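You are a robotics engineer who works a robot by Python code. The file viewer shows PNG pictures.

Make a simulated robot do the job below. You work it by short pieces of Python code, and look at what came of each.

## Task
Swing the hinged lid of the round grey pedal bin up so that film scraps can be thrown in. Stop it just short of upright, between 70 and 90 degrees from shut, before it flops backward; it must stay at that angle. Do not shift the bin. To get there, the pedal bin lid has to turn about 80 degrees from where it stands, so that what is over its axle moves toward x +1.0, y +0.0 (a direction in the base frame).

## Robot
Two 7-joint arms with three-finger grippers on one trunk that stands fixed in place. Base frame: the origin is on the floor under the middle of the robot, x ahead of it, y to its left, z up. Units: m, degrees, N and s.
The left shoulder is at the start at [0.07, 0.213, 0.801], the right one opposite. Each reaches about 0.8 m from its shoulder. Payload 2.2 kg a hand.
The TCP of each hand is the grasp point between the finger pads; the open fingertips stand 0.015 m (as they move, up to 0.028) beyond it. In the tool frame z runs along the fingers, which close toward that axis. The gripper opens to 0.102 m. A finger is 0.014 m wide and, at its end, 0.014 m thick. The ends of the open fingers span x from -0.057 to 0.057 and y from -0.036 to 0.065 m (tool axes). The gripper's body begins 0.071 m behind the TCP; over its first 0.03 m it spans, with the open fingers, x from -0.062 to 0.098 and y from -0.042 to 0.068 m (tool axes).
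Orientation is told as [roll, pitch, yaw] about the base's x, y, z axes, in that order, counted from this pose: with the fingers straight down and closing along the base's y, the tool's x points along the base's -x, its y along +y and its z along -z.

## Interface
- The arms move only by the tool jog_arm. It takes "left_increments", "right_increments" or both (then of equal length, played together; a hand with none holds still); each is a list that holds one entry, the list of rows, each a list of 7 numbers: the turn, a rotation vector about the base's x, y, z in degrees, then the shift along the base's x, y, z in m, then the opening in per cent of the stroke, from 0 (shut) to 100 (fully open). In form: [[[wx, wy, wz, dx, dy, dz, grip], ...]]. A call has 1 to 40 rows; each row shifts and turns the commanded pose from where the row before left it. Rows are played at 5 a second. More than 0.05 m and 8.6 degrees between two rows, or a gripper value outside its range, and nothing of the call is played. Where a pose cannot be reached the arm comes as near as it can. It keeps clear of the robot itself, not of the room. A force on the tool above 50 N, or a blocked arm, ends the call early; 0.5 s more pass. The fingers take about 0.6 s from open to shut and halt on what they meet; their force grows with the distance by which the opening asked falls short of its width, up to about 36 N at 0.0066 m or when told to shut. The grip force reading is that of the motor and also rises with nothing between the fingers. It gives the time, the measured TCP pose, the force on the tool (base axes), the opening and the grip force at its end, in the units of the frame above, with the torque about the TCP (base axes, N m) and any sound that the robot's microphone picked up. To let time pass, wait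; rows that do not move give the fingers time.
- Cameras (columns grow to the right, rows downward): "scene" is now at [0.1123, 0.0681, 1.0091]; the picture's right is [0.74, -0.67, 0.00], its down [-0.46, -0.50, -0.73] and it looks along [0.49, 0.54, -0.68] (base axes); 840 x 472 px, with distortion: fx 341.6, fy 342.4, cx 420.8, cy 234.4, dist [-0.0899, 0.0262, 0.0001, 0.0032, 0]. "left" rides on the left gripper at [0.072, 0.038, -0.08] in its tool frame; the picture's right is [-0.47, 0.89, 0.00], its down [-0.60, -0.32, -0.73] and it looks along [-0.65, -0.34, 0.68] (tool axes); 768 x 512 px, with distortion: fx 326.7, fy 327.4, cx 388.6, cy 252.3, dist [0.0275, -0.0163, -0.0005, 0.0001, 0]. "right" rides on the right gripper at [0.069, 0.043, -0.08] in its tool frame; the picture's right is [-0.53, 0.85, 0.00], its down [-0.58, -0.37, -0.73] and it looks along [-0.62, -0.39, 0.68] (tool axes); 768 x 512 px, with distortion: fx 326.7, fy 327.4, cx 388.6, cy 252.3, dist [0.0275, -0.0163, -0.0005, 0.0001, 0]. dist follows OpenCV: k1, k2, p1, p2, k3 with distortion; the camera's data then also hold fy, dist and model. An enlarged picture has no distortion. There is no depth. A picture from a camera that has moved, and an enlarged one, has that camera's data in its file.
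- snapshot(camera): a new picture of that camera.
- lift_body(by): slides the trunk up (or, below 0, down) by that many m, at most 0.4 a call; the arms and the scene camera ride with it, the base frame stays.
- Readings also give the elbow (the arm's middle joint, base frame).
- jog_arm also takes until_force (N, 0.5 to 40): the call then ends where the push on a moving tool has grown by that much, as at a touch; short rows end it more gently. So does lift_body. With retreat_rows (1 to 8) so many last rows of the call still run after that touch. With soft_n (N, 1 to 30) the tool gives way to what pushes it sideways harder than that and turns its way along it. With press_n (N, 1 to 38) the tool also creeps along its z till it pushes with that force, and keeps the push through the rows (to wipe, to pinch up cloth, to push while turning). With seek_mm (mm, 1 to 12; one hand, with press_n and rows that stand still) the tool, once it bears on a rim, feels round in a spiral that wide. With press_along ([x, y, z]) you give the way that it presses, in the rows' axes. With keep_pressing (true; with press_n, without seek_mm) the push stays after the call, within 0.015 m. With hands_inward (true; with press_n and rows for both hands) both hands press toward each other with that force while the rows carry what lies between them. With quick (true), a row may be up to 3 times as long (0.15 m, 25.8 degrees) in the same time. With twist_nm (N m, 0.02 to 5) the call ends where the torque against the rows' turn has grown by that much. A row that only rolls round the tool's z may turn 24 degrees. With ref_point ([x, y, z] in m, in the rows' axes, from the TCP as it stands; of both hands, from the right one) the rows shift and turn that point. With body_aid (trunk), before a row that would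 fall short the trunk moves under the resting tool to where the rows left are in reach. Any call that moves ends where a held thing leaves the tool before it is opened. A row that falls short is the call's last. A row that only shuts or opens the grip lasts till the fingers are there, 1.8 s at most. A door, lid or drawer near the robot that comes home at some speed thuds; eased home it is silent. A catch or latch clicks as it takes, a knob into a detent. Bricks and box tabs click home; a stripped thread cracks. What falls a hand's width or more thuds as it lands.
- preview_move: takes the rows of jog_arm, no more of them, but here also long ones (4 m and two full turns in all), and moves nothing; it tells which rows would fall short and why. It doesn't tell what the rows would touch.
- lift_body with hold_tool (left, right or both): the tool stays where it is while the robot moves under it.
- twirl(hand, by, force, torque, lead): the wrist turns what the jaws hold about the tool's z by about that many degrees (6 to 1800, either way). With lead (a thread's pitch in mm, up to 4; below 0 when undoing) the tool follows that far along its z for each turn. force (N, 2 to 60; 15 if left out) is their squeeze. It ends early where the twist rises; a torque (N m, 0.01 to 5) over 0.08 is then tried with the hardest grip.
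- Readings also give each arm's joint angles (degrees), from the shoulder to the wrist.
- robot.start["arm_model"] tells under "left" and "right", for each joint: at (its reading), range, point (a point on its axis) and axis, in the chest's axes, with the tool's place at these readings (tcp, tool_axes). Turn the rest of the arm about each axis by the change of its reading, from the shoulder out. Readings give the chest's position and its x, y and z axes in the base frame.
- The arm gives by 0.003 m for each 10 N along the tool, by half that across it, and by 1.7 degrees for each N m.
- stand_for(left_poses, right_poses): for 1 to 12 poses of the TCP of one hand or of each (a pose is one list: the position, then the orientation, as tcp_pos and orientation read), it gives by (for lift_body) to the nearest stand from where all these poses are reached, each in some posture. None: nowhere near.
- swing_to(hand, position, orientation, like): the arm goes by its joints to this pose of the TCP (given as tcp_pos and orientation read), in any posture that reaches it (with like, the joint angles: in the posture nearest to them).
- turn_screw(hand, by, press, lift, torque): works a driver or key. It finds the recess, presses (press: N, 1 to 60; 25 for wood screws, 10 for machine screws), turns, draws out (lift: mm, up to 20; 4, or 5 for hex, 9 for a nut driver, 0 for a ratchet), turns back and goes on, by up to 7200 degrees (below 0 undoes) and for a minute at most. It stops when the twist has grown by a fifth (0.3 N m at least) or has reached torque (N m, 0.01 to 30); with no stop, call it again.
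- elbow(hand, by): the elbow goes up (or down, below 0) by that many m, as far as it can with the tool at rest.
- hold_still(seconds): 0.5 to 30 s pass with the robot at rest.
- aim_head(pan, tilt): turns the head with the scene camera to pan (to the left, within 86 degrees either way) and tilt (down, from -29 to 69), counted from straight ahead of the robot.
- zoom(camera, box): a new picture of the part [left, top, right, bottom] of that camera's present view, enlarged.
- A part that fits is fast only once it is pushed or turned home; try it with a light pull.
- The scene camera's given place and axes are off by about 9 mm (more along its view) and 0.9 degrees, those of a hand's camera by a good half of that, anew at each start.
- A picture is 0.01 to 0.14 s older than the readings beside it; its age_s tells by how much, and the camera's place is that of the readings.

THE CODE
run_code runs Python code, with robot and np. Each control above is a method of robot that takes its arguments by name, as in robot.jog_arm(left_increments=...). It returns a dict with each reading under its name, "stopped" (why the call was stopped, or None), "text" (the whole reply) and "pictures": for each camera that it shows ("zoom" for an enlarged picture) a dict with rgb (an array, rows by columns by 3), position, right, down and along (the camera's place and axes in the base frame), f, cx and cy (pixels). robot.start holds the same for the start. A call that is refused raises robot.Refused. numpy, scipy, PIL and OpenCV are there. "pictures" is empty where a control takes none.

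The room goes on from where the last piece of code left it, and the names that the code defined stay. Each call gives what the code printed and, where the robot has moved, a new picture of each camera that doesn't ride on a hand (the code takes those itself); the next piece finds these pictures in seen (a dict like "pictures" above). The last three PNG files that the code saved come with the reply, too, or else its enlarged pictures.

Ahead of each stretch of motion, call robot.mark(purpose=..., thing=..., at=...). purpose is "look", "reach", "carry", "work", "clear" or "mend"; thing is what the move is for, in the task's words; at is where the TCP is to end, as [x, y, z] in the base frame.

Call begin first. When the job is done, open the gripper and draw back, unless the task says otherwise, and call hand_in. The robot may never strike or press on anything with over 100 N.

Request:
begin()

```text
The code runs in /workdir/runs/start0.
clock: 0.0
left_tcp_pos: [0.5069, 0.2135, 0.7496]
left_orientation: [0.0, 0.0, 0.1]
left_force: [-0.4, 0.8, 0.1]
left_ft_torque: [-0.02, 0.01, 0.0]
left_finger_gap: 0.0999
left_gripper_force: 0.0
left_joint angles: [108.0, 40.6, -86.3, 85.0, 102.7, -106.4, 46.8]
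left_elbow: [0.3023, 0.386, 0.8762]
right_tcp_pos: [0.4121, 0.0209, 0.7539]
right_orientation: [0.0, 0.0, -0.1]
right_force: [0.5, 0.4, -0.8]
right_ft_torque: [-0.05, -0.01, 0.0]
right_finger_gap: 0.0998
right_gripper_force: 0.0
right_joint angles: [103.4, 10.2, -74.3, 91.2, -75.8, 107.3, -95.0]
right_elbow: [0.3635, -0.2402, 0.8791]
trunk travel left (down, up): [-0.338, 0.602]
chest position: [-0.0005, 0.0002, 0.8012]
chest axes: [[1.0, -0.0002, 0.0], [0.0002, 1.0, 0.0], [0.0, 0.0, 1.0]]
head pan, tilt: [47.6, 42.9]
at 0 s; pictures: scene
```

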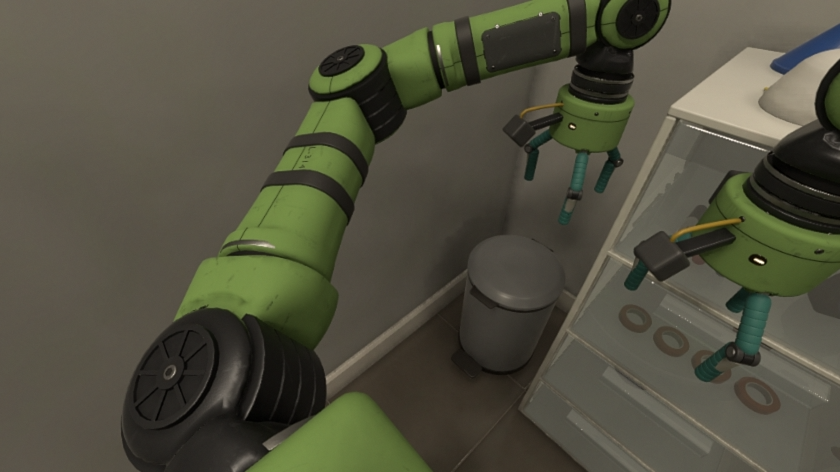

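```python
from PIL import Image
import json
print(robot.start.keys())
print(robot.start['arm_model'])
s=robot.snapshot(camera='scene')['pictures']['scene']
print({k:v for k,v in s.items() if k!='rgb'})
z=robot.zoom(camera='scene',box=[420,215,620,395])['pictures']['zoom']
print({k:v for k,v in z.items() if k!='rgb'}, z['rgb'].shape)
Image.fromarray(z['rgb']).save('z0.png')
l=robot.snapshot(camera='left')['pictures']['left']
r=robot.snapshot(camera='right')['pictures']['right']
print({k:v for k,v in l.items() if k!='rgb'})
print({k:v for k,v in r.items() if k!='rgb'})
Image.fromarray(l['rgb']).save('l0.png');Image.fromarray(r['rgb']).save('r0.png')
```

```text
dict_keys(['stopped', 'text', 'clock', 'left_tcp_pos', 'left_orientation', 'left_force', 'left_ft_torque', 'left_finger_gap', 'left_gripper_force', 'left_joint angles', 'left_elbow', 'right_tcp_pos', 'right_orientation', 'right_force', 'right_ft_torque', 'right_finger_gap', 'right_gripper_force', 'right_joint angles', 'right_elbow', 'trunk travel left (down, up)', 'chest position', 'chest axes', 'head pan, tilt', 'pictures', 'arm_model'])
{'left': {'at': [108.03, 40.57, -86.27, 85.01, 102.73, -106.37, 46.81], 'range': [[-66.0, 170.0], [-23.0, 147.0], [-147.0, 147.0], [2.0, 144.0], [-164.0, 164.0], [-115.0, 115.0], [-172.0, 172.0]], 'point': [[0.07, 0.1462, 0.0], [0.07, 0.2133, 0.0], [0.1354, 0.2721, 0.0213], [0.305, 0.3877, 0.0785], [0.3828, 0.346, 0.1097], [0.5073, 0.2137, 0.1631], [0.5073, 0.2137, 0.1081]], 'axis': [[0.0, -1.0, 0.0], [-0.3095, 0.0, 0.9509], [-0.7223, -0.6504, -0.2351], [0.3491, -0.0494, -0.9358], [-0.6576, 0.6985, -0.2822], [-0.7281, -0.6855, 0.0001], [-0.0002, 0.0003, 1.0]], 'slides': [False, False, False, False, False, False, False], 'tcp': [0.5073, 0.2137, -0.0504], 'tool_axes': [[-1.0, -0.0014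, -0.0002], [-0.0014, 1.0, -0.0003], [0.0002, -0.0003, -1.0]]}, 'right': {'at': [103.36, 10.23, -74.29, 91.21, -75.83, 107.3, -95.0], 'range': [[-66.0, 170.0], [-23.0, 147.0], [-147.0, 147.0], [2.0, 144.0], [-164.0, 164.0], [-115.0, 115.0], [-172.0, 172.0]], 'point': [[0.07, -0.1462, 0.0], [0.07, -0.2133, 0.0], [0.1566, -0.2293, 0.0206], [0.3618, -0.2396, 0.0773], [0.3968, -0.1594, 0.1105], [0.4126, 0.0206, 0.167], [0.4126, 0.0206, 0.112]], 'axis': [[0.0, -1.0, 0.0], [0.231, 0.0, -0.9729], [0.9575, -0.1775, 0.2274], [-0.2692, -0.2664, 0.9255], [0.0835, 0.9509, 0.298], [-0.9962, 0.0875, -0.0001], [0.0001, 0.0006, -1.0]], 'slides': [False, False, False, False, False, False, False], 'tcp': [0.4126, 0.0207, -0.0465], 'tool_axes': [[-1.0, 0.0002, -0.0001], [0.0002, 1.0, 0.0006], [0.0001, 0.0006, -1.0]]}}
{'position': array([0.1123, 0.0681, 1.0091]), 'right': array([ 0.738 , -0.6748,  0.    ]), 'down': array([-0.459, -0.502, -0.733]), 'along': array([ 0.4946,  0.541 , -0.6802]), 'f': 341.6, 'cx': 420.8, 'cy': 234.4, 'fy': 342.4, 'dist': array([-0.0899,  0.0262,  0.0001,  0.0032,  0.    ]), 'model': 'radial', 'age_s': 0.024}
{'position': array([0.1123, 0.0681, 1.0091]), 'right': array([ 0.738 , -0.6748,  0.    ]), 'down': array([-0.459, -0.502, -0.733]), 'along': array([ 0.4946,  0.541 , -0.6802]), 'f': 867.2, 'cx': 158.6, 'cy': 50.3, 'age_s': 0.024} (475, 840, 3)
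{'position': array([0.4343, 0.2522, 0.8292]), 'right': array([ 0.4647,  0.8855, -0.001 ]), 'down': array([ 0.6043, -0.3163,  0.7312]), 'along': array([ 0.6472, -0.3403, -0.6822]), 'f': 326.7, 'cx': 388.6, 'cy': 252.3, 'fy': 327.4, 'dist': array([ 0.0275, -0.0163, -0.0005,  0.0001,  0.    ]), 'model': 'radial', 'age_s': 0.03}
{'position': array([0.345 , 0.0645, 0.8349]), 'right': array([ 5.345e-01,  8.452e-01, -2.000e-04]), 'down': array([ 0.5763, -0.3643,  0.7316]), 'along': array([ 0.6183, -0.3911, -0.6817]), 'f': 326.7, 'cx': 388.6, 'cy': 252.3, 'fy': 327.4, 'dist': array([ 0.0275, -0.0163, -0.0005,  0.0001,  0.    ]), 'model': 'radial', 'age_s': 0.038}
at 0 s; pictures: z0.png, l0.png, r0.png
```

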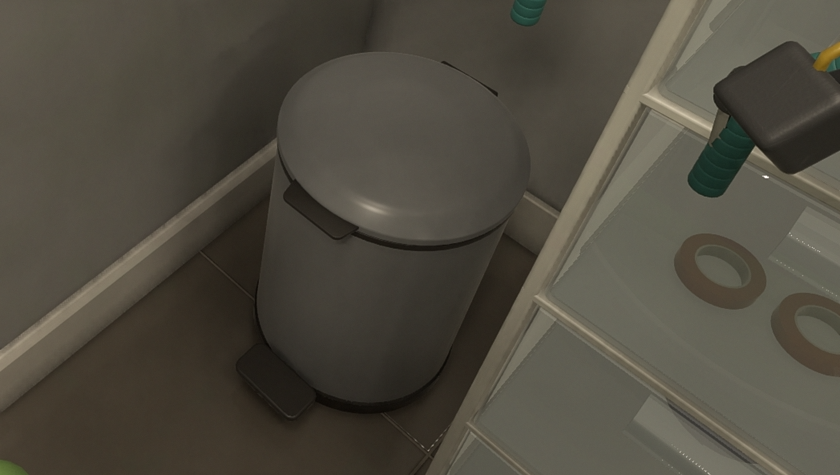

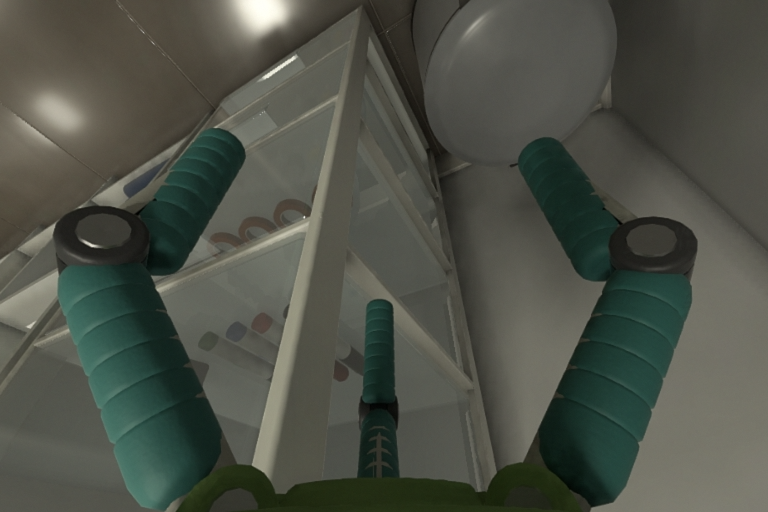

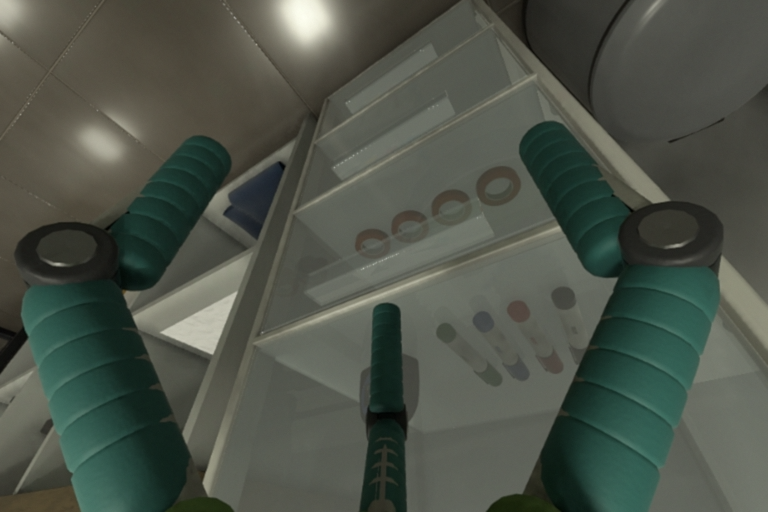

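```python
import cv2
def info(p): return {k:(np.round(v,4).tolist() if isinstance(v,np.ndarray) else v) for k,v in p.items() if k!='rgb'}
z1=robot.zoom(camera='scene',box=[445,228,585,320])['pictures']['zoom']; print(info(z1), z1['rgb'].shape)
zl=robot.zoom(camera='left',box=[380,0,650,180])['pictures']['zoom']; print(info(zl), zl['rgb'].shape)
zr=robot.zoom(camera='right',box=[498,0,768,180])['pictures']['zoom']; print(info(zr), zr['rgb'].shape)
def br(a,g=0.6): return (255*(a/255.)**g).astype(np.uint8)
Image.fromarray(br(z1['rgb'])).save('z1.png');Image.fromarray(br(zl['rgb'])).save('zl.png');Image.fromarray(br(zr['rgb'])).save('zr.png')
```

```text
{'position': [0.1123, 0.0681, 1.0091], 'right': [0.738, -0.6748, 0.0], 'down': [-0.459, -0.502, -0.733], 'along': [0.4946, 0.541, -0.6802], 'f': 1729.4, 'cx': -65.3, 'cy': 32.7, 'age_s': 0.024} (475, 840, 3)
{'position': [0.4343, 0.2522, 0.8292], 'right': [0.4647, 0.8855, -0.001], 'down': [0.6043, -0.3163, 0.7312], 'along': [0.6472, -0.3403, -0.6822], 'f': 938.8, 'cx': 24.5, 'cy': 715.9, 'age_s': 0.03} (512, 768, 3)
{'position': [0.345, 0.0645, 0.8349], 'right': [0.5345, 0.8452, -0.0002], 'down': [0.5763, -0.3643, 0.7316], 'along': [0.6183, -0.3911, -0.6817], 'f': 914.2, 'cx': -302.4, 'cy': 710.2, 'age_s': 0.038} (512, 768, 3)
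at 0 s; pictures: z1.png, zl.png, zr.png
```

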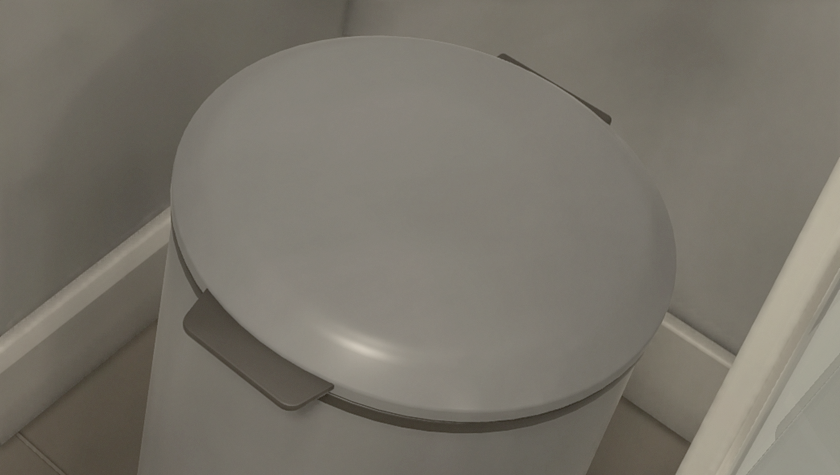

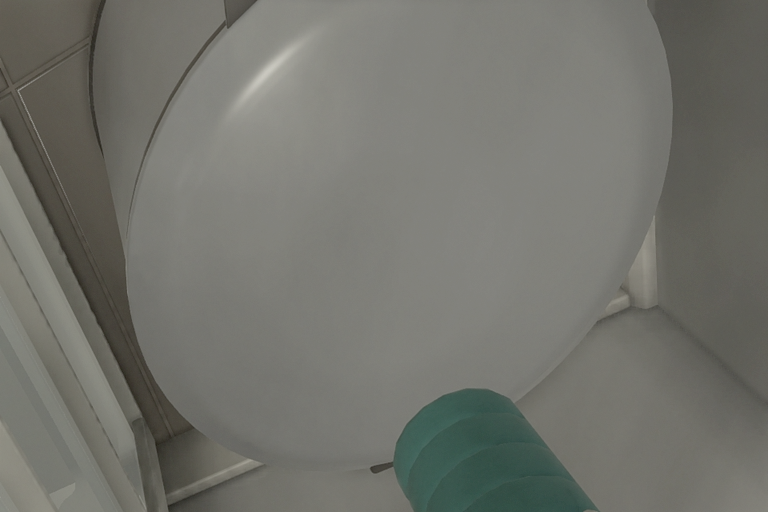

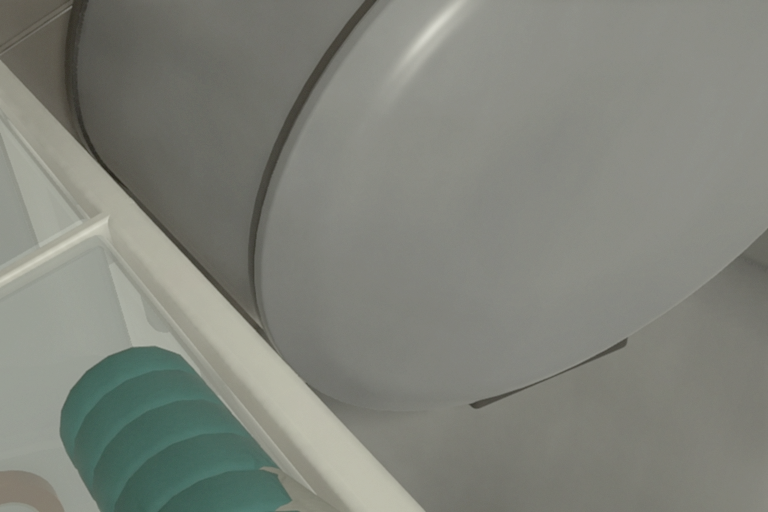

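```python
def ray(p,u,v):
    if 'dist' in p and p.get('dist') is not None:
        K=np.array([[p['f'],0,p['cx']],[0,p['fy'],p['cy']],[0,0,1]])
        x,y=cv2.undistortPoints(np.array([[[u,v]]],float),K,np.array(p['dist']))[0,0]
    else:
        x=(u-p['cx'])/p['f'];y=(v-p['cy'])/p['f']
    d=x*np.array(p['right'])+y*np.array(p['down'])+np.array(p['along'])
    return np.array(p['position']),d/np.linalg.norm(d)
def tri(*obs):
    A=np.zeros((3,3));b=np.zeros(3);R=[ray(*o) for o in obs]
    for o,d in R:
        M=np.eye(3)-np.outer(d,d);A+=M;b+=M@o
    X=np.linalg.solve(A,b)
    return X.round(4),[round(np.linalg.norm(np.cross(X-o,d)),4) for o,d in R]
def atz(p,u,v,z,ax=2):
    o,d=ray(p,u,v);return (o+d*(z-o[ax])/d[ax]).round(4)
def proj(p,X):
    X=np.atleast_2d(X)-p['position']
    c=np.stack([X@p['right'],X@p['down'],X@p['along']],1)
    if p.get('dist') is not None:
        K=np.array([[p['f'],0,p['cx']],[0,p['fy'],p['cy']],[0,0,1]])
        return cv2.projectPoints(c,np.zeros(3),np.zeros(3),K,np.array(p['dist']))[0][:,0]
    return np.stack([c[:,0]/c[:,2]*p['f']+p['cx'],c[:,1]/c[:,2]*p['f']+p['cy']],1)
print(tri((z1,611,120),(zl,372,471),(zr,476,408)))
print(tri((z1,611,120),(zl,372,471)))
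print(tri((z1,611,120),(zr,476,408)))
print(tri((zl,372,471),(zr,476,408)))
print(tri((z1,502,54),(zr,627,344)))
print(tri((z1,333,386),(zl,227,27)))
for zz in (0.33,0.35,0.37):
    print(zz,[atz(z1,*q,zz) for q in [(333,386),(292,411),(182,328),(207,289),(611,120),(502,54)]])
print('floor',[atz(z,*q,0) for q in [(256,305),(320,403),(370,413),(410,403),(447,362)]])
print('tile cross',tri((z,428,452),(zl,14,88)), atz(z,428,452,0),atz(zl,14,88,0))
print('cab foot',atz(s,521,409,0),atz(l,362,7,0),tri((s,521,409),(l,362,7)))
print('wall base',atz(z,0,412,0),atz(z,268,195,0),atz(z,507,234,0))
```

```text
(array([0.7784, 0.2877, 0.3792]), [np.float64(0.0016), np.float64(0.0027), np.float64(0.0026)])
(array([0.7699, 0.2869, 0.3875]), [np.float64(0.0011), np.float64(0.0011)])
(array([0.7992, 0.2955, 0.3604]), [np.float64(0.0005), np.float64(0.0005)])
(array([0.7803, 0.2877, 0.3762]), [np.float64(0.0024), np.float64(0.0024)])
(array([0.7925, 0.3597, 0.367 ]), [np.float64(0.0006), np.float64(0.0006)])
(array([0.5467, 0.2831, 0.3777]), [np.float64(0.0003), np.float64(0.0003)])
0.33 [array([0.5794, 0.2997, 0.33  ]), array([0.554 , 0.3038, 0.33  ]), array([0.5523, 0.3706, 0.33  ]), array([0.5796, 0.3783, 0.33  ]), array([0.832 , 0.3065, 0.33  ]), array([0.8326, 0.377 , 0.33  ])]
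0.35 [array([0.5656, 0.2929, 0.35  ]), array([0.541 , 0.2969, 0.35  ]), array([0.5393, 0.3617, 0.35  ]), array([0.5658, 0.3692, 0.35  ]), array([0.8108, 0.2995, 0.35  ]), array([0.8114, 0.3679, 0.35  ])]
0.37 [array([0.5518, 0.286 , 0.37  ]), array([0.528 , 0.2899, 0.37  ]), array([0.5263, 0.3528, 0.37  ]), array([0.552 , 0.3601, 0.37  ]), array([0.7896, 0.2925, 0.37  ]), array([0.7902, 0.3588, 0.37  ])]
floor [array([0.6111, 0.4262, 0.    ]), array([0.5716, 0.286 , 0.    ]), array([0.6057, 0.2384, 0.    ]), array([0.6506, 0.2138, 0.    ]), array([0.7272, 0.2137, 0.    ])]
tile cross (array([0.5917, 0.1605, 0.0532]), [np.float64(0.0003), np.float64(0.0003)]) [0.6182 0.1659 0.    ] [0.6027 0.154  0.    ]
cab foot [0.5632 0.1394 0.    ] [0.5441 0.132  0.    ] (array([0.5386, 0.1376, 0.0517]), [np.float64(0.0023), np.float64(0.0023)])
wall base [0.2844 0.5338 0.    ] [0.755 0.536 0.   ] [0.9504 0.2656 0.    ]
at 0 s; pictures: none, as the robot has not moved
```

```python
from scipy.spatial.transform import Rotation as Ro, Slerp
R0=np.diag([-1.,1,-1])
def Rof(o): return Ro.from_euler('xyz',o,degrees=True).as_matrix()@R0
def oof(R): return Ro.from_matrix(R@R0.T).as_euler('xyz',degrees=True)
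def Rtool(phi,roll,yaw=0):
    # phi: pitch below the horizontal; roll about tool z
    return Ro.from_euler('z',yaw,degrees=True).as_matrix()@Ro.from_euler('y',-(90-phi),degrees=True).as_matrix()@R0@Ro.from_euler('z',roll,degrees=True).as_matrix()
def rows_from(p0,Rr0,poses):
    rows=[];p=np.array(p0,float);R=Rr0
    for (q,Q,g) in poses:
        w=Ro.from_matrix(Q@R.T).as_rotvec(degrees=True)
        rows.append([float(x) for x in list(w)+list(np.array(q)-p)+[g]]);p=np.array(q);R=Q
    return rows
zf=robot.zoom(camera='scene',box=[490,80,690,230])['pictures']['zoom']
Image.fromarray(br(zf['rgb'])).save('zf.png')
print('cab top corner',atz(s,670,106,0.14,1),atz(s,670,106,0.55,0),atz(s,747,47,0.14,1))
p0=np.array(robot.start['left_tcp_pos']);Rs=Rof(robot.start['left_orientation'])
for roll in (-30,30):
  for phi in (15,25):
    Q=Rtool(phi,roll)
    print(roll,phi,'cam',(Q@[0.072,0.038,-0.08]).round(3),'fingers',[(Q@[np.cos(a),np.sin(a),0]).round(2).tolist() for a in np.radians([90,210,330])])
    poses=[([0.45,0.33,0.33],Q,0),([0.525,0.33,0.325],Q,0)]+[([0.77-0.245*np.cos(t),0.33,0.345+0.245*np.sin(t)],Q,0) for t in np.radians([0,20,40,60,83])]
    pv=robot.preview_move(left_increments=[rows_from(p0,Rs,poses)])
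    print(pv['text'])
```

```text
cab top corner [0.5105 0.14   0.8832] [0.55   0.1471 0.8707] [0.8503 0.14   0.8876]
-30 15 cam [-0.098 -0.003 -0.058] fingers [[-0.13, 0.87, -0.48], [0.26, -0.0, 0.97], [-0.13, -0.87, -0.48]]
every row is in reach
-30 25 cam [-0.107 -0.003 -0.04 ] fingers [[-0.21, 0.87, -0.45], [0.42, -0.0, 0.91], [-0.21, -0.87, -0.45]]
every row is in reach
30 15 cam [-0.088  0.069 -0.021] fingers [[0.13, 0.87, 0.48], [0.13, -0.87, 0.48], [-0.26, -0.0, -0.97]]
every row is in reach
30 25 cam [-0.091  0.069 -0.005] fingers [[0.21, 0.87, 0.45], [0.21, -0.87, 0.45], [-0.42, -0.0, -0.91]]
every row is in reach
at 0 s; pictures: scene, zf.png
```

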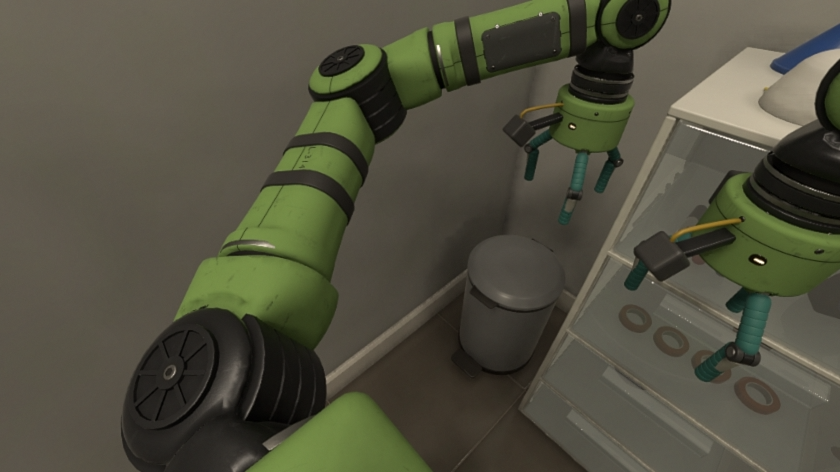

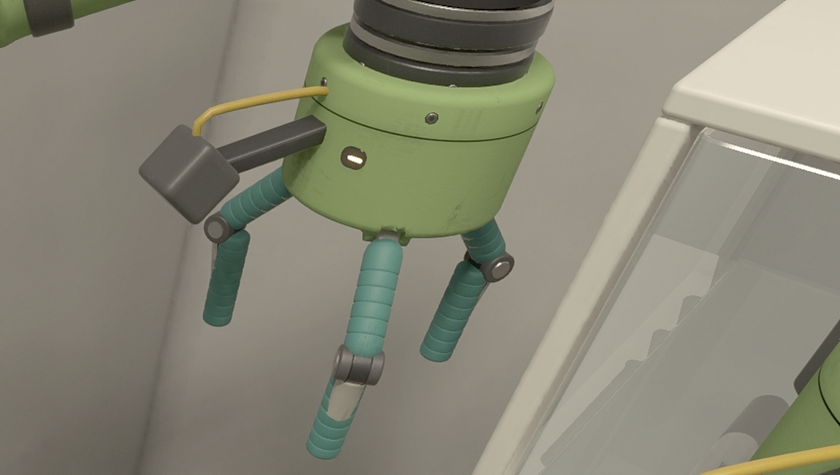

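```python
print(pv.keys())
for zz in (0.06,0.08,0.1): print('corner',atz(zl,657,308,zz),'board top',atz(z,0,352,zz),atz(z,275,139,zz))
SH=np.array([0.07,0.2133,0.801]);L1,L2=0.303,0.28
def elbow_ymax(p,R):
    w=p-0.2135*R[:,2];d=np.linalg.norm(w-SH);u=(w-SH)/d
    a=(L1**2-L2**2+d*d)/(2*d);r_=np.sqrt(max(L1**2-a*a,0))
    return SH[1]+a*u[1]+r_*np.sqrt(1-u[1]**2),d,w
def bez(P,t):
    P=[np.array(x,float) for x in P]
    while len(P)>1: P=[(1-t)*a+t*b for a,b in zip(P[:-1],P[1:])]
    return P[0]
Q=Rtool(20,30,18)
print(oof(Q),[(Q@[np.cos(a),np.sin(a),0]).round(2).tolist() for a in np.radians([90,210,330])])
sl=Slerp([0,1],Ro.from_matrix([Rs,Q]))
pre=np.array([0.46,0.305,0.35])
N=22;poses=[]
for i in range(1,N+1):
    u=i/N;t=u*u*(3-2*u)*0.7+0.3*u
    p=bez([p0,[0.51,0.25,0.62],[0.50,0.275,0.49],pre],t)
    tr=t**1.3
    R=sl(tr).as_matrix();g=max(0,100*(1-u/0.6))
    poses.append((p,R,g));e=elbow_ymax(p,R)
    print(i,p.round(3),oof(R).round(0),round(g),round(e[0],3),round(e[1],3),e[2].round(3),'tip',(p+0.028*R[:,2]).round(3))
rows=rows_from(p0,Rs,poses)
print(np.linalg.norm(np.array(rows)[:,:3],axis=1).max(),np.linalg.norm(np.array(rows)[:,3:6],axis=1).max())
print(robot.preview_move(left_increments=[rows])['text'])
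```

```text
dict_keys(['stopped', 'text', 'every row is in reach', 'pictures'])
corner [0.9707 0.5549 0.06  ] board top [0.3152 0.5651 0.06  ] [0.7994 0.5697 0.06  ]
corner [0.9567 0.547  0.08  ] board top [0.3109 0.5547 0.08  ] [0.7849 0.5591 0.08  ]
corner [0.9428 0.5391 0.1   ] board top [0.3067 0.5442 0.1   ] [0.7704 0.5485 0.1   ]
[ 53.94761127 -54.46865224 -41.35765795] [[-0.1, 0.88, 0.47], [0.43, -0.77, 0.47], [-0.33, -0.11, -0.94]]
1 [0.507 0.215 0.743] [ 0. -0.  0.] 92 0.391 0.463 [0.506 0.215 0.956] tip [0.507 0.216 0.715]
2 [0.507 0.218 0.733] [ 0. -1. -0.] 85 0.396 0.457 [0.503 0.216 0.946] tip [0.508 0.218 0.705]
3 [0.507 0.222 0.72 ] [ 1. -2. -0.] 77 0.402 0.449 [0.499 0.218 0.933] tip [0.508 0.222 0.692]
4 [0.507 0.226 0.705] [ 2. -4. -1.] 70 0.408 0.439 [0.493 0.219 0.918] tip [0.509 0.227 0.677]
5 [0.507 0.23  0.687] [ 3. -6. -1.] 62 0.415 0.427 [0.485 0.221 0.899] tip [0.51  0.231 0.659]
6 [0.507 0.235 0.668] [ 4. -8. -2.] 55 0.423 0.413 [0.476 0.222 0.879] tip [0.511 0.237 0.64 ]
7 [0.506 0.24  0.647] [  5. -11.  -2.] 47 0.431 0.398 [0.464 0.222 0.856] tip [0.512 0.243 0.62 ]
8 [0.505 0.245 0.625] [  7. -14.  -3.] 39 0.438 0.383 [0.451 0.223 0.83 ] tip [0.512 0.248 0.598]
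9 [0.504 0.251 0.602] [  9. -18.  -4.] 32 0.445 0.367 [0.437 0.223 0.803] tip [0.513 0.255 0.575]
10 [0.502 0.256 0.578] [ 11. -22.  -6.] 24 0.45 0.353 [0.422 0.223 0.773] tip [0.513 0.261 0.552]
11 [0.5   0.262 0.554] [ 13. -25.  -7.] 17 0.455 0.341 [0.405 0.224 0.741] tip [0.512 0.267 0.529]
12 [0.497 0.267 0.529] [ 16. -29.  -9.] 9 0.458 0.332 [0.388 0.224 0.708] tip [0.511 0.273 0.506]
13 [0.493 0.272 0.505] [ 19. -33. -12.] 2 0.46 0.327 [0.371 0.225 0.674] tip [0.509 0.278 0.483]
14 [0.49  0.277 0.481] [ 23. -37. -14.] 0 0.461 0.328 [0.355 0.226 0.639] tip [0.507 0.284 0.461]
15 [0.486 0.282 0.459] [ 27. -40. -17.] 0 0.46 0.334 [0.339 0.228 0.604] tip [0.505 0.289 0.439]
16 [0.481 0.287 0.437] [ 31. -44. -21.] 0 0.457 0.344 [0.324 0.23  0.569] tip [0.502 0.294 0.419]
17 [0.477 0.291 0.417] [ 35. -47. -25.] 0 0.453 0.358 [0.31  0.232 0.536] tip [0.499 0.299 0.401]
18 [0.473 0.295 0.398] [ 40. -49. -28.] 0 0.448 0.374 [0.298 0.234 0.506] tip [0.496 0.303 0.384]
19 [0.469 0.298 0.382] [ 44. -51. -32.] 0 0.442 0.39 [0.288 0.237 0.478] tip [0.492 0.306 0.369]
20 [0.465 0.301 0.368] [ 48. -53. -36.] 0 0.436 0.406 [0.28  0.239 0.455] tip [0.489 0.309 0.357]
21 [0.462 0.303 0.357] [ 51. -54. -39.] 0 0.431 0.419 [0.274 0.241 0.436] tip [0.487 0.312 0.347]
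22 [0.46  0.305 0.35 ] [ 54. -54. -41.] 0 0.426 0.428 [0.269 0.243 0.423] tip [0.485 0.313 0.34 ]
4.770397384236711 0.025118473605829566
every row is in reach
at 0 s; pictures: scene
```

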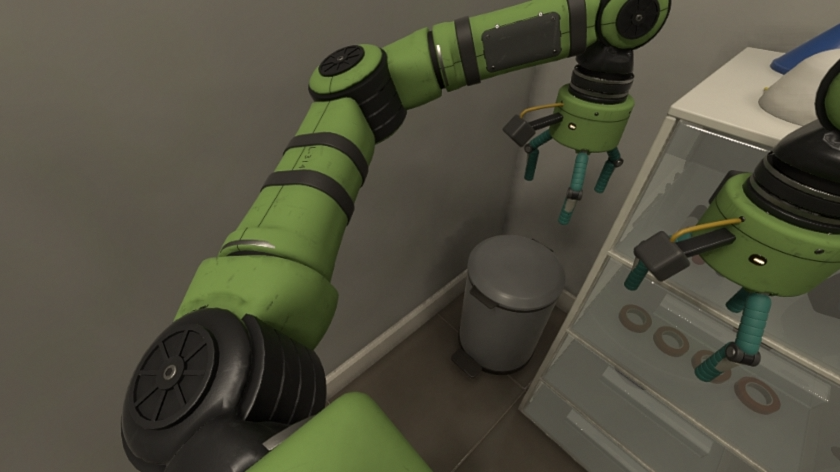

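```python
pre=np.array([0.458,0.303,0.342])
N=20;poses=[]
for i in range(1,N+1):
    u=i/N;t=u*u*(3-2*u)*0.7+0.3*u
    p=bez([p0,[0.50,0.258,0.62],[0.50,0.272,0.49],pre],t)
    R=sl(t**1.3).as_matrix();g=max(0,100*(1-u/0.6))
    poses.append((p,R,g))
print(max(elbow_ymax(p,R)[0] for p,R,g in poses))
rows=rows_from(p0,Rs,poses)
pv=robot.preview_move(left_increments=[rows]);print(pv['text'])
if 'every row' in pv['text']:
    robot.mark(purpose='reach',thing='pedal bin lid',at=pre.tolist())
    res=robot.jog_arm(left_increments=[rows]);print(res['text'])
    l1=robot.snapshot(camera='left')['pictures']['left']
    s1=robot.zoom(camera='scene',box=[400,215,600,365])['pictures']['zoom']
    print(info(l1),info(s1))
    Image.fromarray(br(l1['rgb'])).save('l1.png');Image.fromarray(br(s1['rgb'])).save('s1.png')
```

```text
0.4613816683011339
every row is in reach
clock: 4.6
left_tcp_pos: [0.4589, 0.3043, 0.3428]
left_orientation: [53.9, -54.5, -41.4]
left_force: [-0.2, 0.6, -0.5]
left_ft_torque: [0.03, -0.03, 0.0]
left_finger_gap: 0.0
left_gripper_force: 36.1
left_joint angles: [48.2, 45.0, -120.3, 95.1, -31.0, -83.1, 108.4]
left_elbow: [0.2338, 0.4092, 0.6382]
right_tcp_pos: [0.4121, 0.0209, 0.754]
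right_orientation: [0.0, 0.0, -0.1]
right_force: [-0.6, 1.1, 0.7]
right_ft_torque: [-0.03, -0.03, 0.03]
right_finger_gap: 0.0998
right_gripper_force: 0.0
right_joint angles: [103.4, 10.2, -74.3, 91.2, -75.8, 107.3, -95.0]
right_elbow: [0.3635, -0.2402, 0.8791]
left joints allow a turn about the tool's z of: [290.0, -80.0]
trunk travel left (down, up): [-0.338, 0.602]
chest position: [-0.0005, 0.0001, 0.8012]
chest axes: [[1.0, 0.0, 0.0], [0.0, 1.0, 0.0001], [0.0, -0.0001, 1.0]]
head pan, tilt: [47.6, 42.9]
{'position': [0.3518, 0.3411, 0.328], 'right': [0.1088, 0.5969, 0.7949], 'down': [-0.3571, -0.7228, 0.5916], 'along': [0.9277, -0.3482, 0.1345], 'f': 326.7, 'cx': 388.6, 'cy': 252.3, 'fy': 327.4, 'dist': [0.0275, -0.0163, -0.0005, 0.0001, 0.0], 'model': 'radial', 'age_s': 0.042} {'position': [0.1122, 0.0681, 1.0092], 'right': [0.7382, -0.6746, 0.0], 'down': [-0.4589, -0.5021, -0.7331], 'along': [0.4945, 0.5411, -0.6802], 'f': 1050.6, 'cx': 168.9, 'cy': 60.7, 'age_s': 0.035}
at 5 s; pictures: scene, l1.png, s1.png
```

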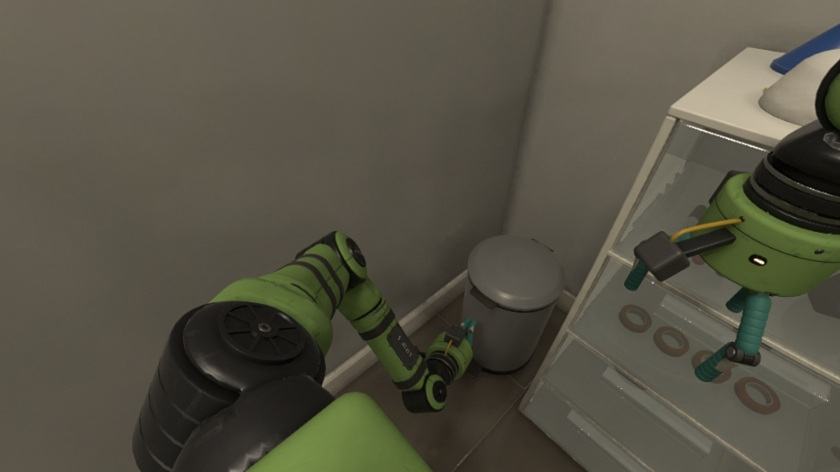

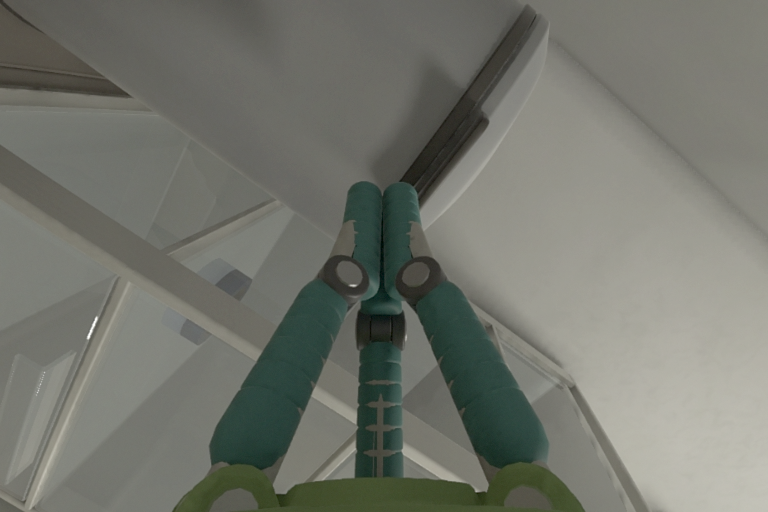

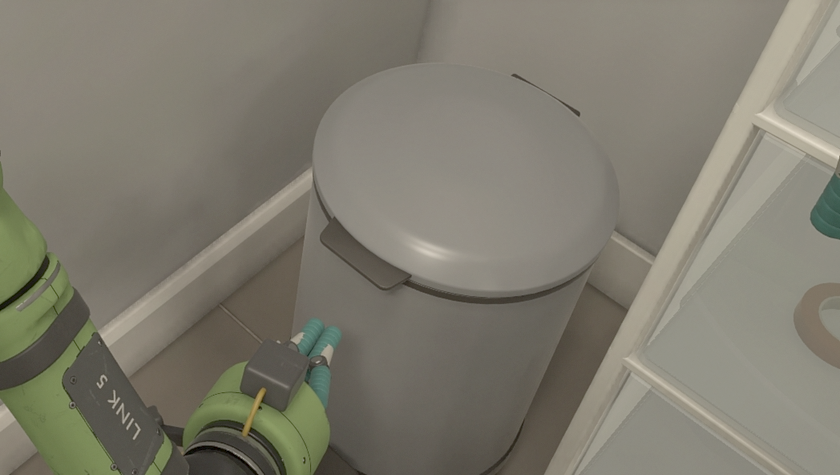

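```python
zl1=robot.zoom(camera='left',box=[330,70,555,220])['pictures']['zoom']; print(info(zl1))
zl2=robot.zoom(camera='left',box=[420,0,615,130])['pictures']['zoom']; print(info(zl2))
s2=robot.zoom(camera='scene',box=[430,275,530,345])['pictures']['zoom']; print(info(s2))
pc=np.array(res['left_tcp_pos']);Rc=Rof(res['left_orientation'])
def draw(p,pts,name,col=(255,0,0),r=2):
    im=br(p['rgb']).copy()
    for u,v in proj(p,np.array(pts)):
        if abs(u)<5000 and abs(v)<5000: cv2.circle(im,(int(round(u)),int(round(v))),r,col,-1)
    Image.fromarray(im).save(name)
pts=[pc+Rc[:,2]*d for d in (0,0.01,0.02,0.03)]
draw(zl1,pts,'zl1.png');draw(zl2,pts,'zl2.png');draw(s2,pts,'s2.png')
```

```text
{'position': [0.3518, 0.3411, 0.328], 'right': [0.1088, 0.5969, 0.7949], 'down': [-0.3571, -0.7228, 0.5916], 'along': [0.9277, -0.3482, 0.1345], 'f': 1120.9, 'cx': 200.7, 'cy': 620.2, 'age_s': 0.042}
{'position': [0.3518, 0.3411, 0.328], 'right': [0.1088, 0.5969, 0.7949], 'down': [-0.3571, -0.7228, 0.5916], 'along': [0.9277, -0.3482, 0.1345], 'f': 1301.3, 'cx': -123.7, 'cy': 991.7, 'age_s': 0.042}
{'position': [0.1122, 0.0681, 1.0092], 'right': [0.7382, -0.6746, 0.0], 'down': [-0.4589, -0.5021, -0.7331], 'along': [0.4945, 0.5411, -0.6802], 'f': 2265.2, 'cx': 22.7, 'cy': -268.8, 'age_s': 0.035}
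at 5 s; pictures: zl1.png, zl2.png, s2.png
```

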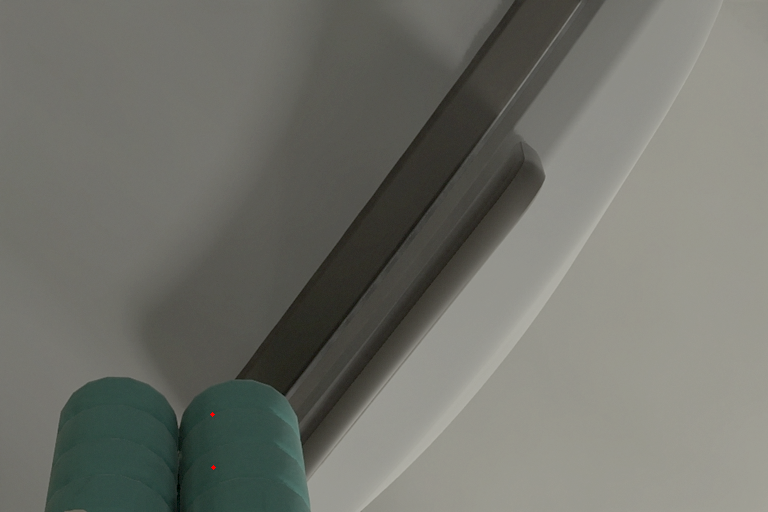

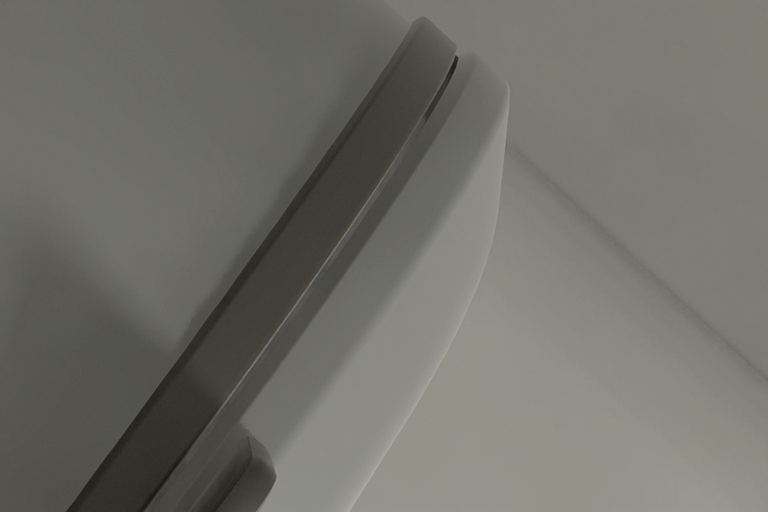

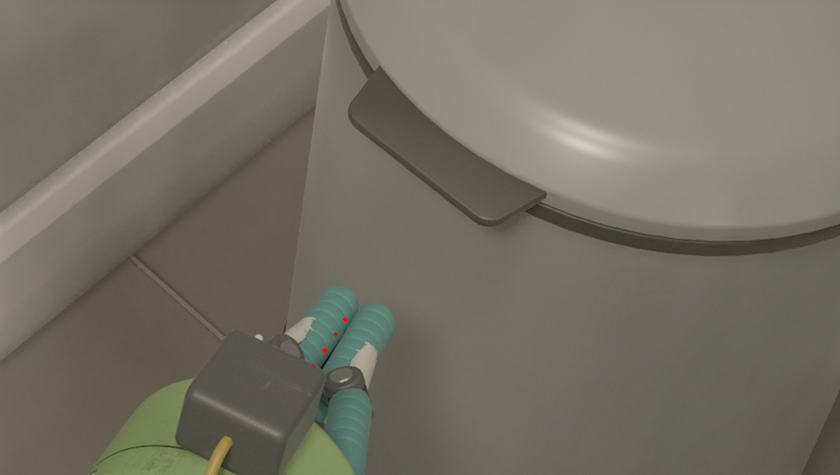

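```python
def crop(p,c,h=40,k=5):
    a=br(p['rgb']);u,v=c
    a=np.pad(a,((h,h),(h,h),(0,0)))[v:v+2*h,u:u+2*h]
    a=cv2.resize(a,None,fx=k,fy=k,interpolation=cv2.INTER_CUBIC)
    for i in range(0,2*h,10):
        for j in range(0,2*h,10): cv2.circle(a,(i*k+k//2,j*k+k//2),1 if (i,j)!=(h,h) else 3,(255,255,0),-1)
    return a
A=np.hstack([crop(l,c) for c in [(220,152),(542,161),(379,312)]])
B=np.hstack([crop(zf,c) for c in [(217,314),(436,348),(324,442)]])
C=np.hstack([crop(l1,(382,200)),crop(s2,(360,310)),crop(zl1,(525,165))])
Image.fromarray(np.vstack([A,B,C])).save('crops.png')
```

```text
at 5 s; pictures: crops.png
```

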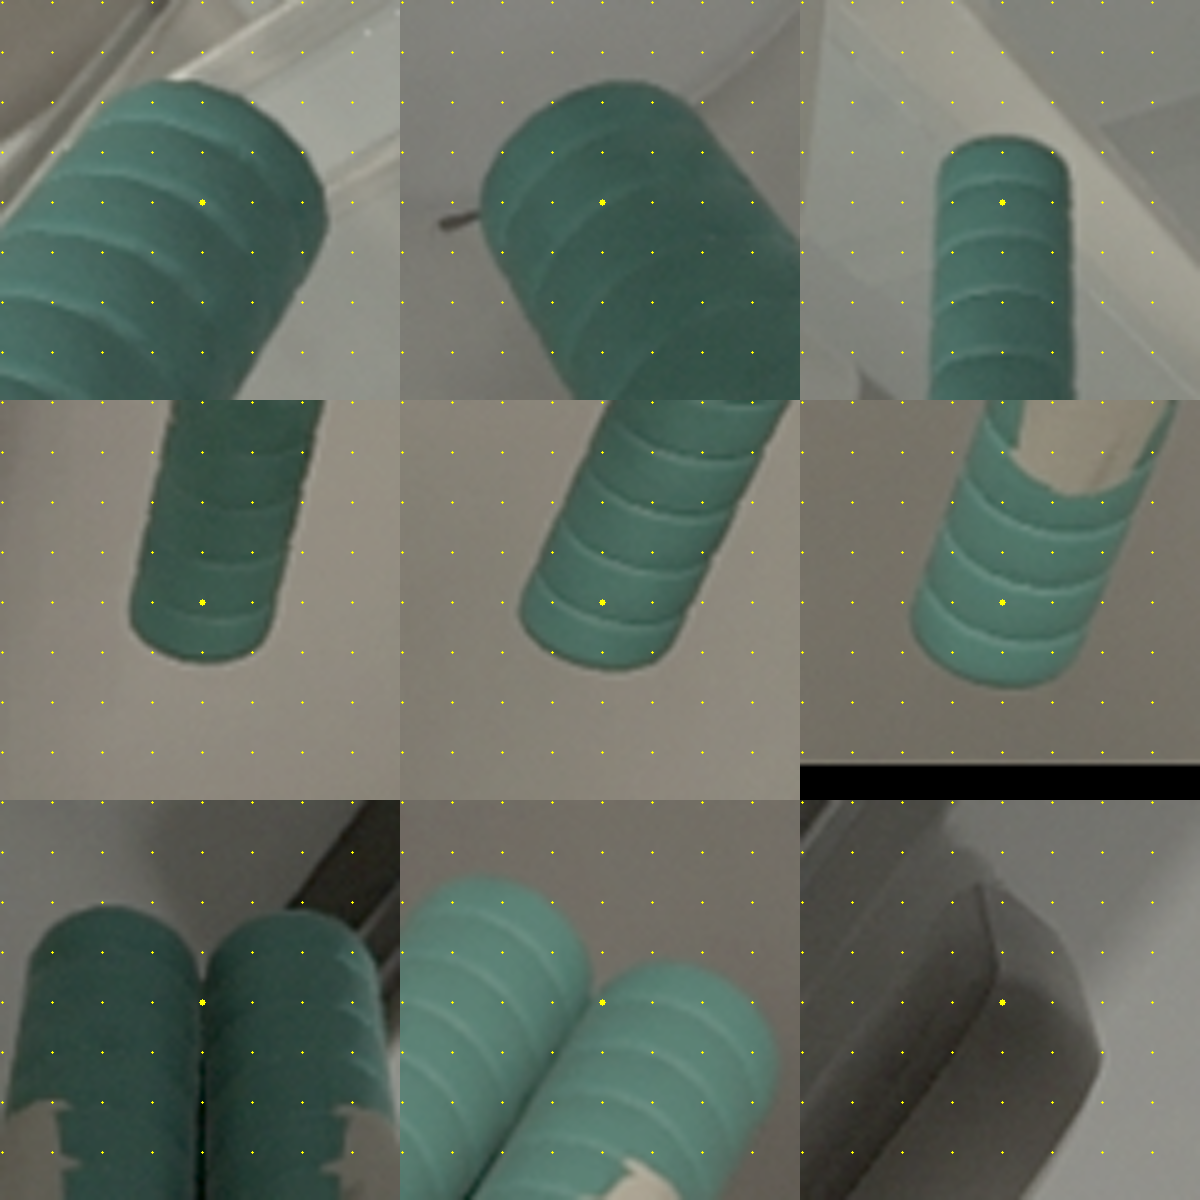

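```python
from scipy.optimize import least_squares
def corr(p,e):
    M=np.stack([p['right'],p['down'],p['along']],1)
    q=dict(p);q['position']=np.array(p['position'])+M@e[:3]
    M2=M@Ro.from_rotvec(e[3:]).as_matrix();q['right'],q['down'],q['along']=M2.T
    return q
def fing(p,R,a,r_,zz): a=np.radians(a);return p+R@np.array([r_*np.cos(a),r_*np.sin(a),zz])
def dline(p,A,B,uv):
    a,b=proj(p,np.array([A,B]));n=np.array([-(b-a)[1],(b-a)[0]]);n/=np.linalg.norm(n)
    return [(np.array(x)-a)@n for x in uv]
def dcurve(p,P,uv):
    c=proj(p,P);out=[]
    for x in uv:
        i=np.argmin(np.linalg.norm((c[:-1]+c[1:])/2-x,axis=1));a,b=c[i],c[i+1];n=np.array([-(b-a)[1],(b-a)[0]]);out.append((np.array(x)-a)@n/np.linalg.norm(n))
    return out
names=['ro','zo','rc','zc','cx','cy','yaw','R','zr','tf','tw','zt','hx','hw','hz','tx','ty','fx','fy']
x0=np.r_[np.zeros(18),0.058,0.0135,0.0081,0.024,0.675,0.33,0,0.12,0.36,0.14,0.036,0.355,0.125,0.035,0.365,0.61,0.16,0.55,0.135]
ang=np.linspace(0,2*np.pi,721)
def fun(x,ret=False):
    es,el,er=x[:6],x[6:12],x[12:18];P=dict(zip(names,x[18:]));o=[]
    o+=list(es/np.r_[.005,.005,.008,[np.radians(.6)]*3])+list(el/np.r_[.003,.003,.004,[np.radians(.35)]*3])+list(er/np.r_[.003,.003,.004,[np.radians(.35)]*3])
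    o+=[(P['ro']-.0575)/.001,(P['zo']-.0135)/.001,(P['rc']-.0081)/.0005,(P['zc']-.025)/.002]
    def pt(p,e,X,uv,sg): o.extend((proj(corr(p,e),X)[0]-uv)/sg)
    for a,uv,uv2 in [(330,(220,148),(323,447)),(90,(542,157),(217,317)),(210,(379,308.5),(435,351))]:
        X=fing(p0,Rs,a,P['ro'],P['zo']);pt(l,el,X,uv,2);pt(zf,es,X,uv2,3)
    for a,uv in [(330,(364,195)),(90,(400,196))]: pt(l1,el,fing(pc,Rc,a,P['rc'],P['zc']),uv,1.5)
    for a,uv in [(90,(340,301)),(210,(378,318))]: pt(s2,es,fing(pc,Rc,a,P['rc'],P['zc']),uv,3)
    pr=np.array(robot.start['right_tcp_pos']);Rr=Rof(robot.start['right_orientation'])
    Rz=Ro.from_euler('z',P['yaw']).as_matrix();C=np.array([P['cx'],P['cy'],0])
    W=lambda *a:C+Rz@np.array(a)
    h1=W(P['hx'],-P['hw'],P['hz']);h2=W(P['hx'],P['hw'],P['hz'])
    pt(z1,es,h1,(611,120),2);pt(zl,el,h1,(372,471),3);pt(zr,er,h1,(476,408),3);pt(z1,es,h2,(502,54),2);pt(zr,er,h2,(627,344),3)
    T=np.array([P['tx'],P['ty'],0]);pt(z,es,T,(428,452),3);pt(zl,el,T,(14,88),3)
    T=np.array([P['fx'],P['fy'],0]);pt(s,es,T,(521,409),3);pt(l,el,T,(362,7),3)
    A,B=W(-P['tf'],-P['tw'],P['zt']),W(-P['tf'],P['tw'],P['zt'])
    o.extend(np.array(dline(corr(zl1,el),A,B,[(540,185),(310,480)]))/2)
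    o.extend(np.array(dline(corr(s2,es),A,B,[(356,122),(478,216)]))/2)
    o.extend(np.array(dline(corr(s2,es),B,W(0,P['tw'],P['zt']),[(353,101),(380,67)]))/2)
    o.extend(np.array(dline(corr(s2,es),A,W(0,-P['tw'],P['zt']),[(500,219),(545,195)]))/6)
    j=W(-np.sqrt(P['R']**2-(P['tw']+.002)**2),-P['tw']-.002,P['zt']);pt(zl,el,j,(227,27),4);pt(z1,es,j,(333,386),4)
    pt(zl1,el,W(-P['tf'],P['tw']-.005,P['zt']),(545,176),10)
    circ=C+np.stack([P['R']*np.cos(ang),P['R']*np.sin(ang),0*ang+P['zr']],1)
    o.extend(np.array(dcurve(corr(z1,es),circ,[(171,200),(184,135),(677,265),(660,205),(450,411),(560,394),(640,340)]))/3)
    o.extend(np.array(dcurve(corr(zl,el),circ,[(127,270),(145,365),(200,432),(673,110),(655,215),(600,318)]))/3)
    o.extend(np.array(dcurve(corr(zl2,el),circ,[(509,92),(460,196),(380,315),(300,428)]))/3)
    if ret: return P,np.array(o)
    return np.array(o)
sol=least_squares(fun,x0,x_scale=0.01,loss='soft_l1')
P,o=fun(sol.x,True);sd=np.sqrt(np.diag(np.linalg.inv(sol.jac.T@sol.jac)))
for n,v,d in zip(names,sol.x[18:],sd[18:]): print(n,round(v,4),round(d,4))
print(o.round(1));es,el,er=sol.x[:6],sol.x[6:12],sol.x[12:18]
```

```text
ro 0.0577 0.0007
zo 0.0137 0.0009
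rc 0.0081 0.0004
zc 0.0239 0.0011
cx 0.6742 0.0014
cy 0.3302 0.0013
yaw -0.0053 0.008
R 0.1239 0.0007
zr 0.3565 0.0007
tf 0.1431 0.0014
tw 0.0368 0.0008
zt 0.3548 0.0007
hx 0.1233 0.0042
hw 0.0341 0.0006
hz 0.3572 0.0046
tx 0.6064 0.0031
ty 0.1655 0.0027
fx 0.5483 0.0053
fy 0.1425 0.0053
[-1.2 -0.3 -1.2 -0.1  0.   0.9  0.8 -0.3  0.2  0.3  0.7  2.2 -0.1 -0.3
  0.1  0.3 -0.2 -0.2  0.2  0.2 -0.1 -0.6 -1.6  0.5  0.  -0.2 -1.6 -0.2
 -0.3  0.1 -0.5 -0.  -0.1  0.   1.5 -0.   1.6 -0.2  0.  -0.1 -0.1 -0.
  0.1 -0.2  0.1  0.7  0.  -0.3 -0.4  0.3 -0.1  0.2  0.   0.2  0.1  0.
 -0.5  0.  -0.1  0.2 -0.8  1.6 -0.3  0.3  3.7 -1.  -0.9  1.1  0.4  0.2
  0.2 -0.3  0.   0.5  0.3 -0.4  0.6 -1.3  0.3 -1.2 -2.   0.2  0.9  0.3
  0.1  0.4  0.5  0.7 -0.6  0.1  0.2]
at 5 s; pictures: none, as the robot has not moved
```

```python
H=np.array([0.799,0.33,0.348])
FP=np.array([[0.0081*np.cos(a)+0.007*np.cos(b),0.0081*np.sin(a)+0.007*np.sin(b),zz] for a in np.radians([90,210,330]) for b in np.linspace(0,2*np.pi,24,endpoint=False) for zz in np.linspace(-0.005,0.0245,31)])
def Rth(th): return Rtool(20+15*max(th,0)/80,30,18-4*max(th,0)/80)
def tcp_for(th,rho=0.2545,n0=0.001,y=0.322):
    R=Rth(th);t=np.radians(th)
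    er_=np.array([-np.cos(t),0,np.sin(t)]);en=np.array([np.sin(t),0,np.cos(t)])
    F=FP@R.T;tips=F[FP[:,2]>0.024];k=tips[np.argmax(tips@(en+np.array([.5,0,0])*(th<30)))]
    a=rho-k@er_
    m=(F@er_+a)<0.268
    b=n0-(F[m]@en).max()
    p=H+a*er_+b*en;p[1]=y
    return p,R
for th in (-2,0,5,10,20,29,30,40,50,60,70,81):
    p,R=tcp_for(th);print(th,p.round(4),'xmax',round((p+FP@R.T)[:,0].max(),4),np.round(elbow_ymax(p,R)[:2],3))
under=tcp_for(0)[0]+[0,0,-0.008]
under[0]=min(under[0],0.5455-(FP@Q.T)[:,0].max())
poses=[(pre+(under-pre)*t,Q,0) for t in (0.12,0.36,0.62,0.83,0.95,1)]
rows=rows_from(pre,Q,poses)
robot.mark(purpose='reach',thing='pedal bin lid',at=under.tolist())
res=robot.jog_arm(left_increments=[rows]);print(under);print(res['text'])
l2=robot.snapshot(camera='left')['pictures']['left']
s3=robot.zoom(camera='scene',box=[430,275,530,345])['pictures']['zoom']
tab=[[0.531,0.33+d,0.3548] for d in np.linspace(-.037,.037,9)]
draw(corr(l2,el),tab,'l2.png',r=1);draw(corr(s3,es),tab,'s3.png',r=1)
```

```text
-2 [0.5167 0.322  0.3326] xmax 0.5452 [0.407 0.473]
0 [0.5164 0.322  0.3422] xmax 0.5449 [0.413 0.465]
5 [0.517  0.322  0.3658] xmax 0.5455 [0.426 0.444]
10 [0.5198 0.322  0.3892] xmax 0.5483 [0.437 0.425]
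20 [0.5316 0.322  0.4349] xmax 0.56 [0.453 0.396]
29 [0.5487 0.322  0.473 ] xmax 0.5771 [0.461 0.381]
30 [0.5509 0.322  0.477 ] xmax 0.5793 [0.461 0.38 ]
40 [0.5766 0.322  0.5141] xmax 0.6048 [0.463 0.379]
50 [0.6081 0.322  0.5462] xmax 0.6363 [0.458 0.393]
60 [0.6447 0.322  0.5724] xmax 0.6727 [0.446 0.42 ]
70 [0.6851 0.322  0.5918] xmax 0.7129 [0.427 0.456]
81 [0.7326 0.322  0.6048] xmax 0.7602 [0.394 0.503]
[0.51636002 0.322      0.33417523]
clock: 6.2
left_tcp_pos: [0.5159, 0.3224, 0.3356]
left_orientation: [54.1, -54.5, -41.5]
left_force: [-0.5, 0.0, -1.0]
left_ft_torque: [0.0, -0.01, 0.02]
left_finger_gap: 0.0
left_gripper_force: 36.0
left_joint angles: [51.2, 42.2, -118.8, 83.5, -28.1, -72.4, 110.2]
left_elbow: [0.2484, 0.3972, 0.6383]
right_tcp_pos: [0.4121, 0.021, 0.7539]
right_orientation: [0.0, 0.0, -0.1]
right_force: [0.4, 0.4, 0.7]
right_ft_torque: [-0.01, 0.0, -0.02]
right_finger_gap: 0.0998
right_gripper_force: 0.1
right_joint angles: [103.3, 10.2, -74.3, 91.3, -75.9, 107.3, -95.0]
right_elbow: [0.3635, -0.2402, 0.8791]
left joints allow a turn about the tool's z of: [290.0, -80.0]
trunk travel left (down, up): [-0.338, 0.602]
chest position: [-0.0005, 0.0002, 0.8015]
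chest axes: [[1.0, 0.0, 0.0], [0.0, 1.0, 0.0], [0.0, 0.0, 1.0]]
head pan, tilt: [47.6, 42.9]
at 6 s; pictures: scene, l2.png, s3.png
```

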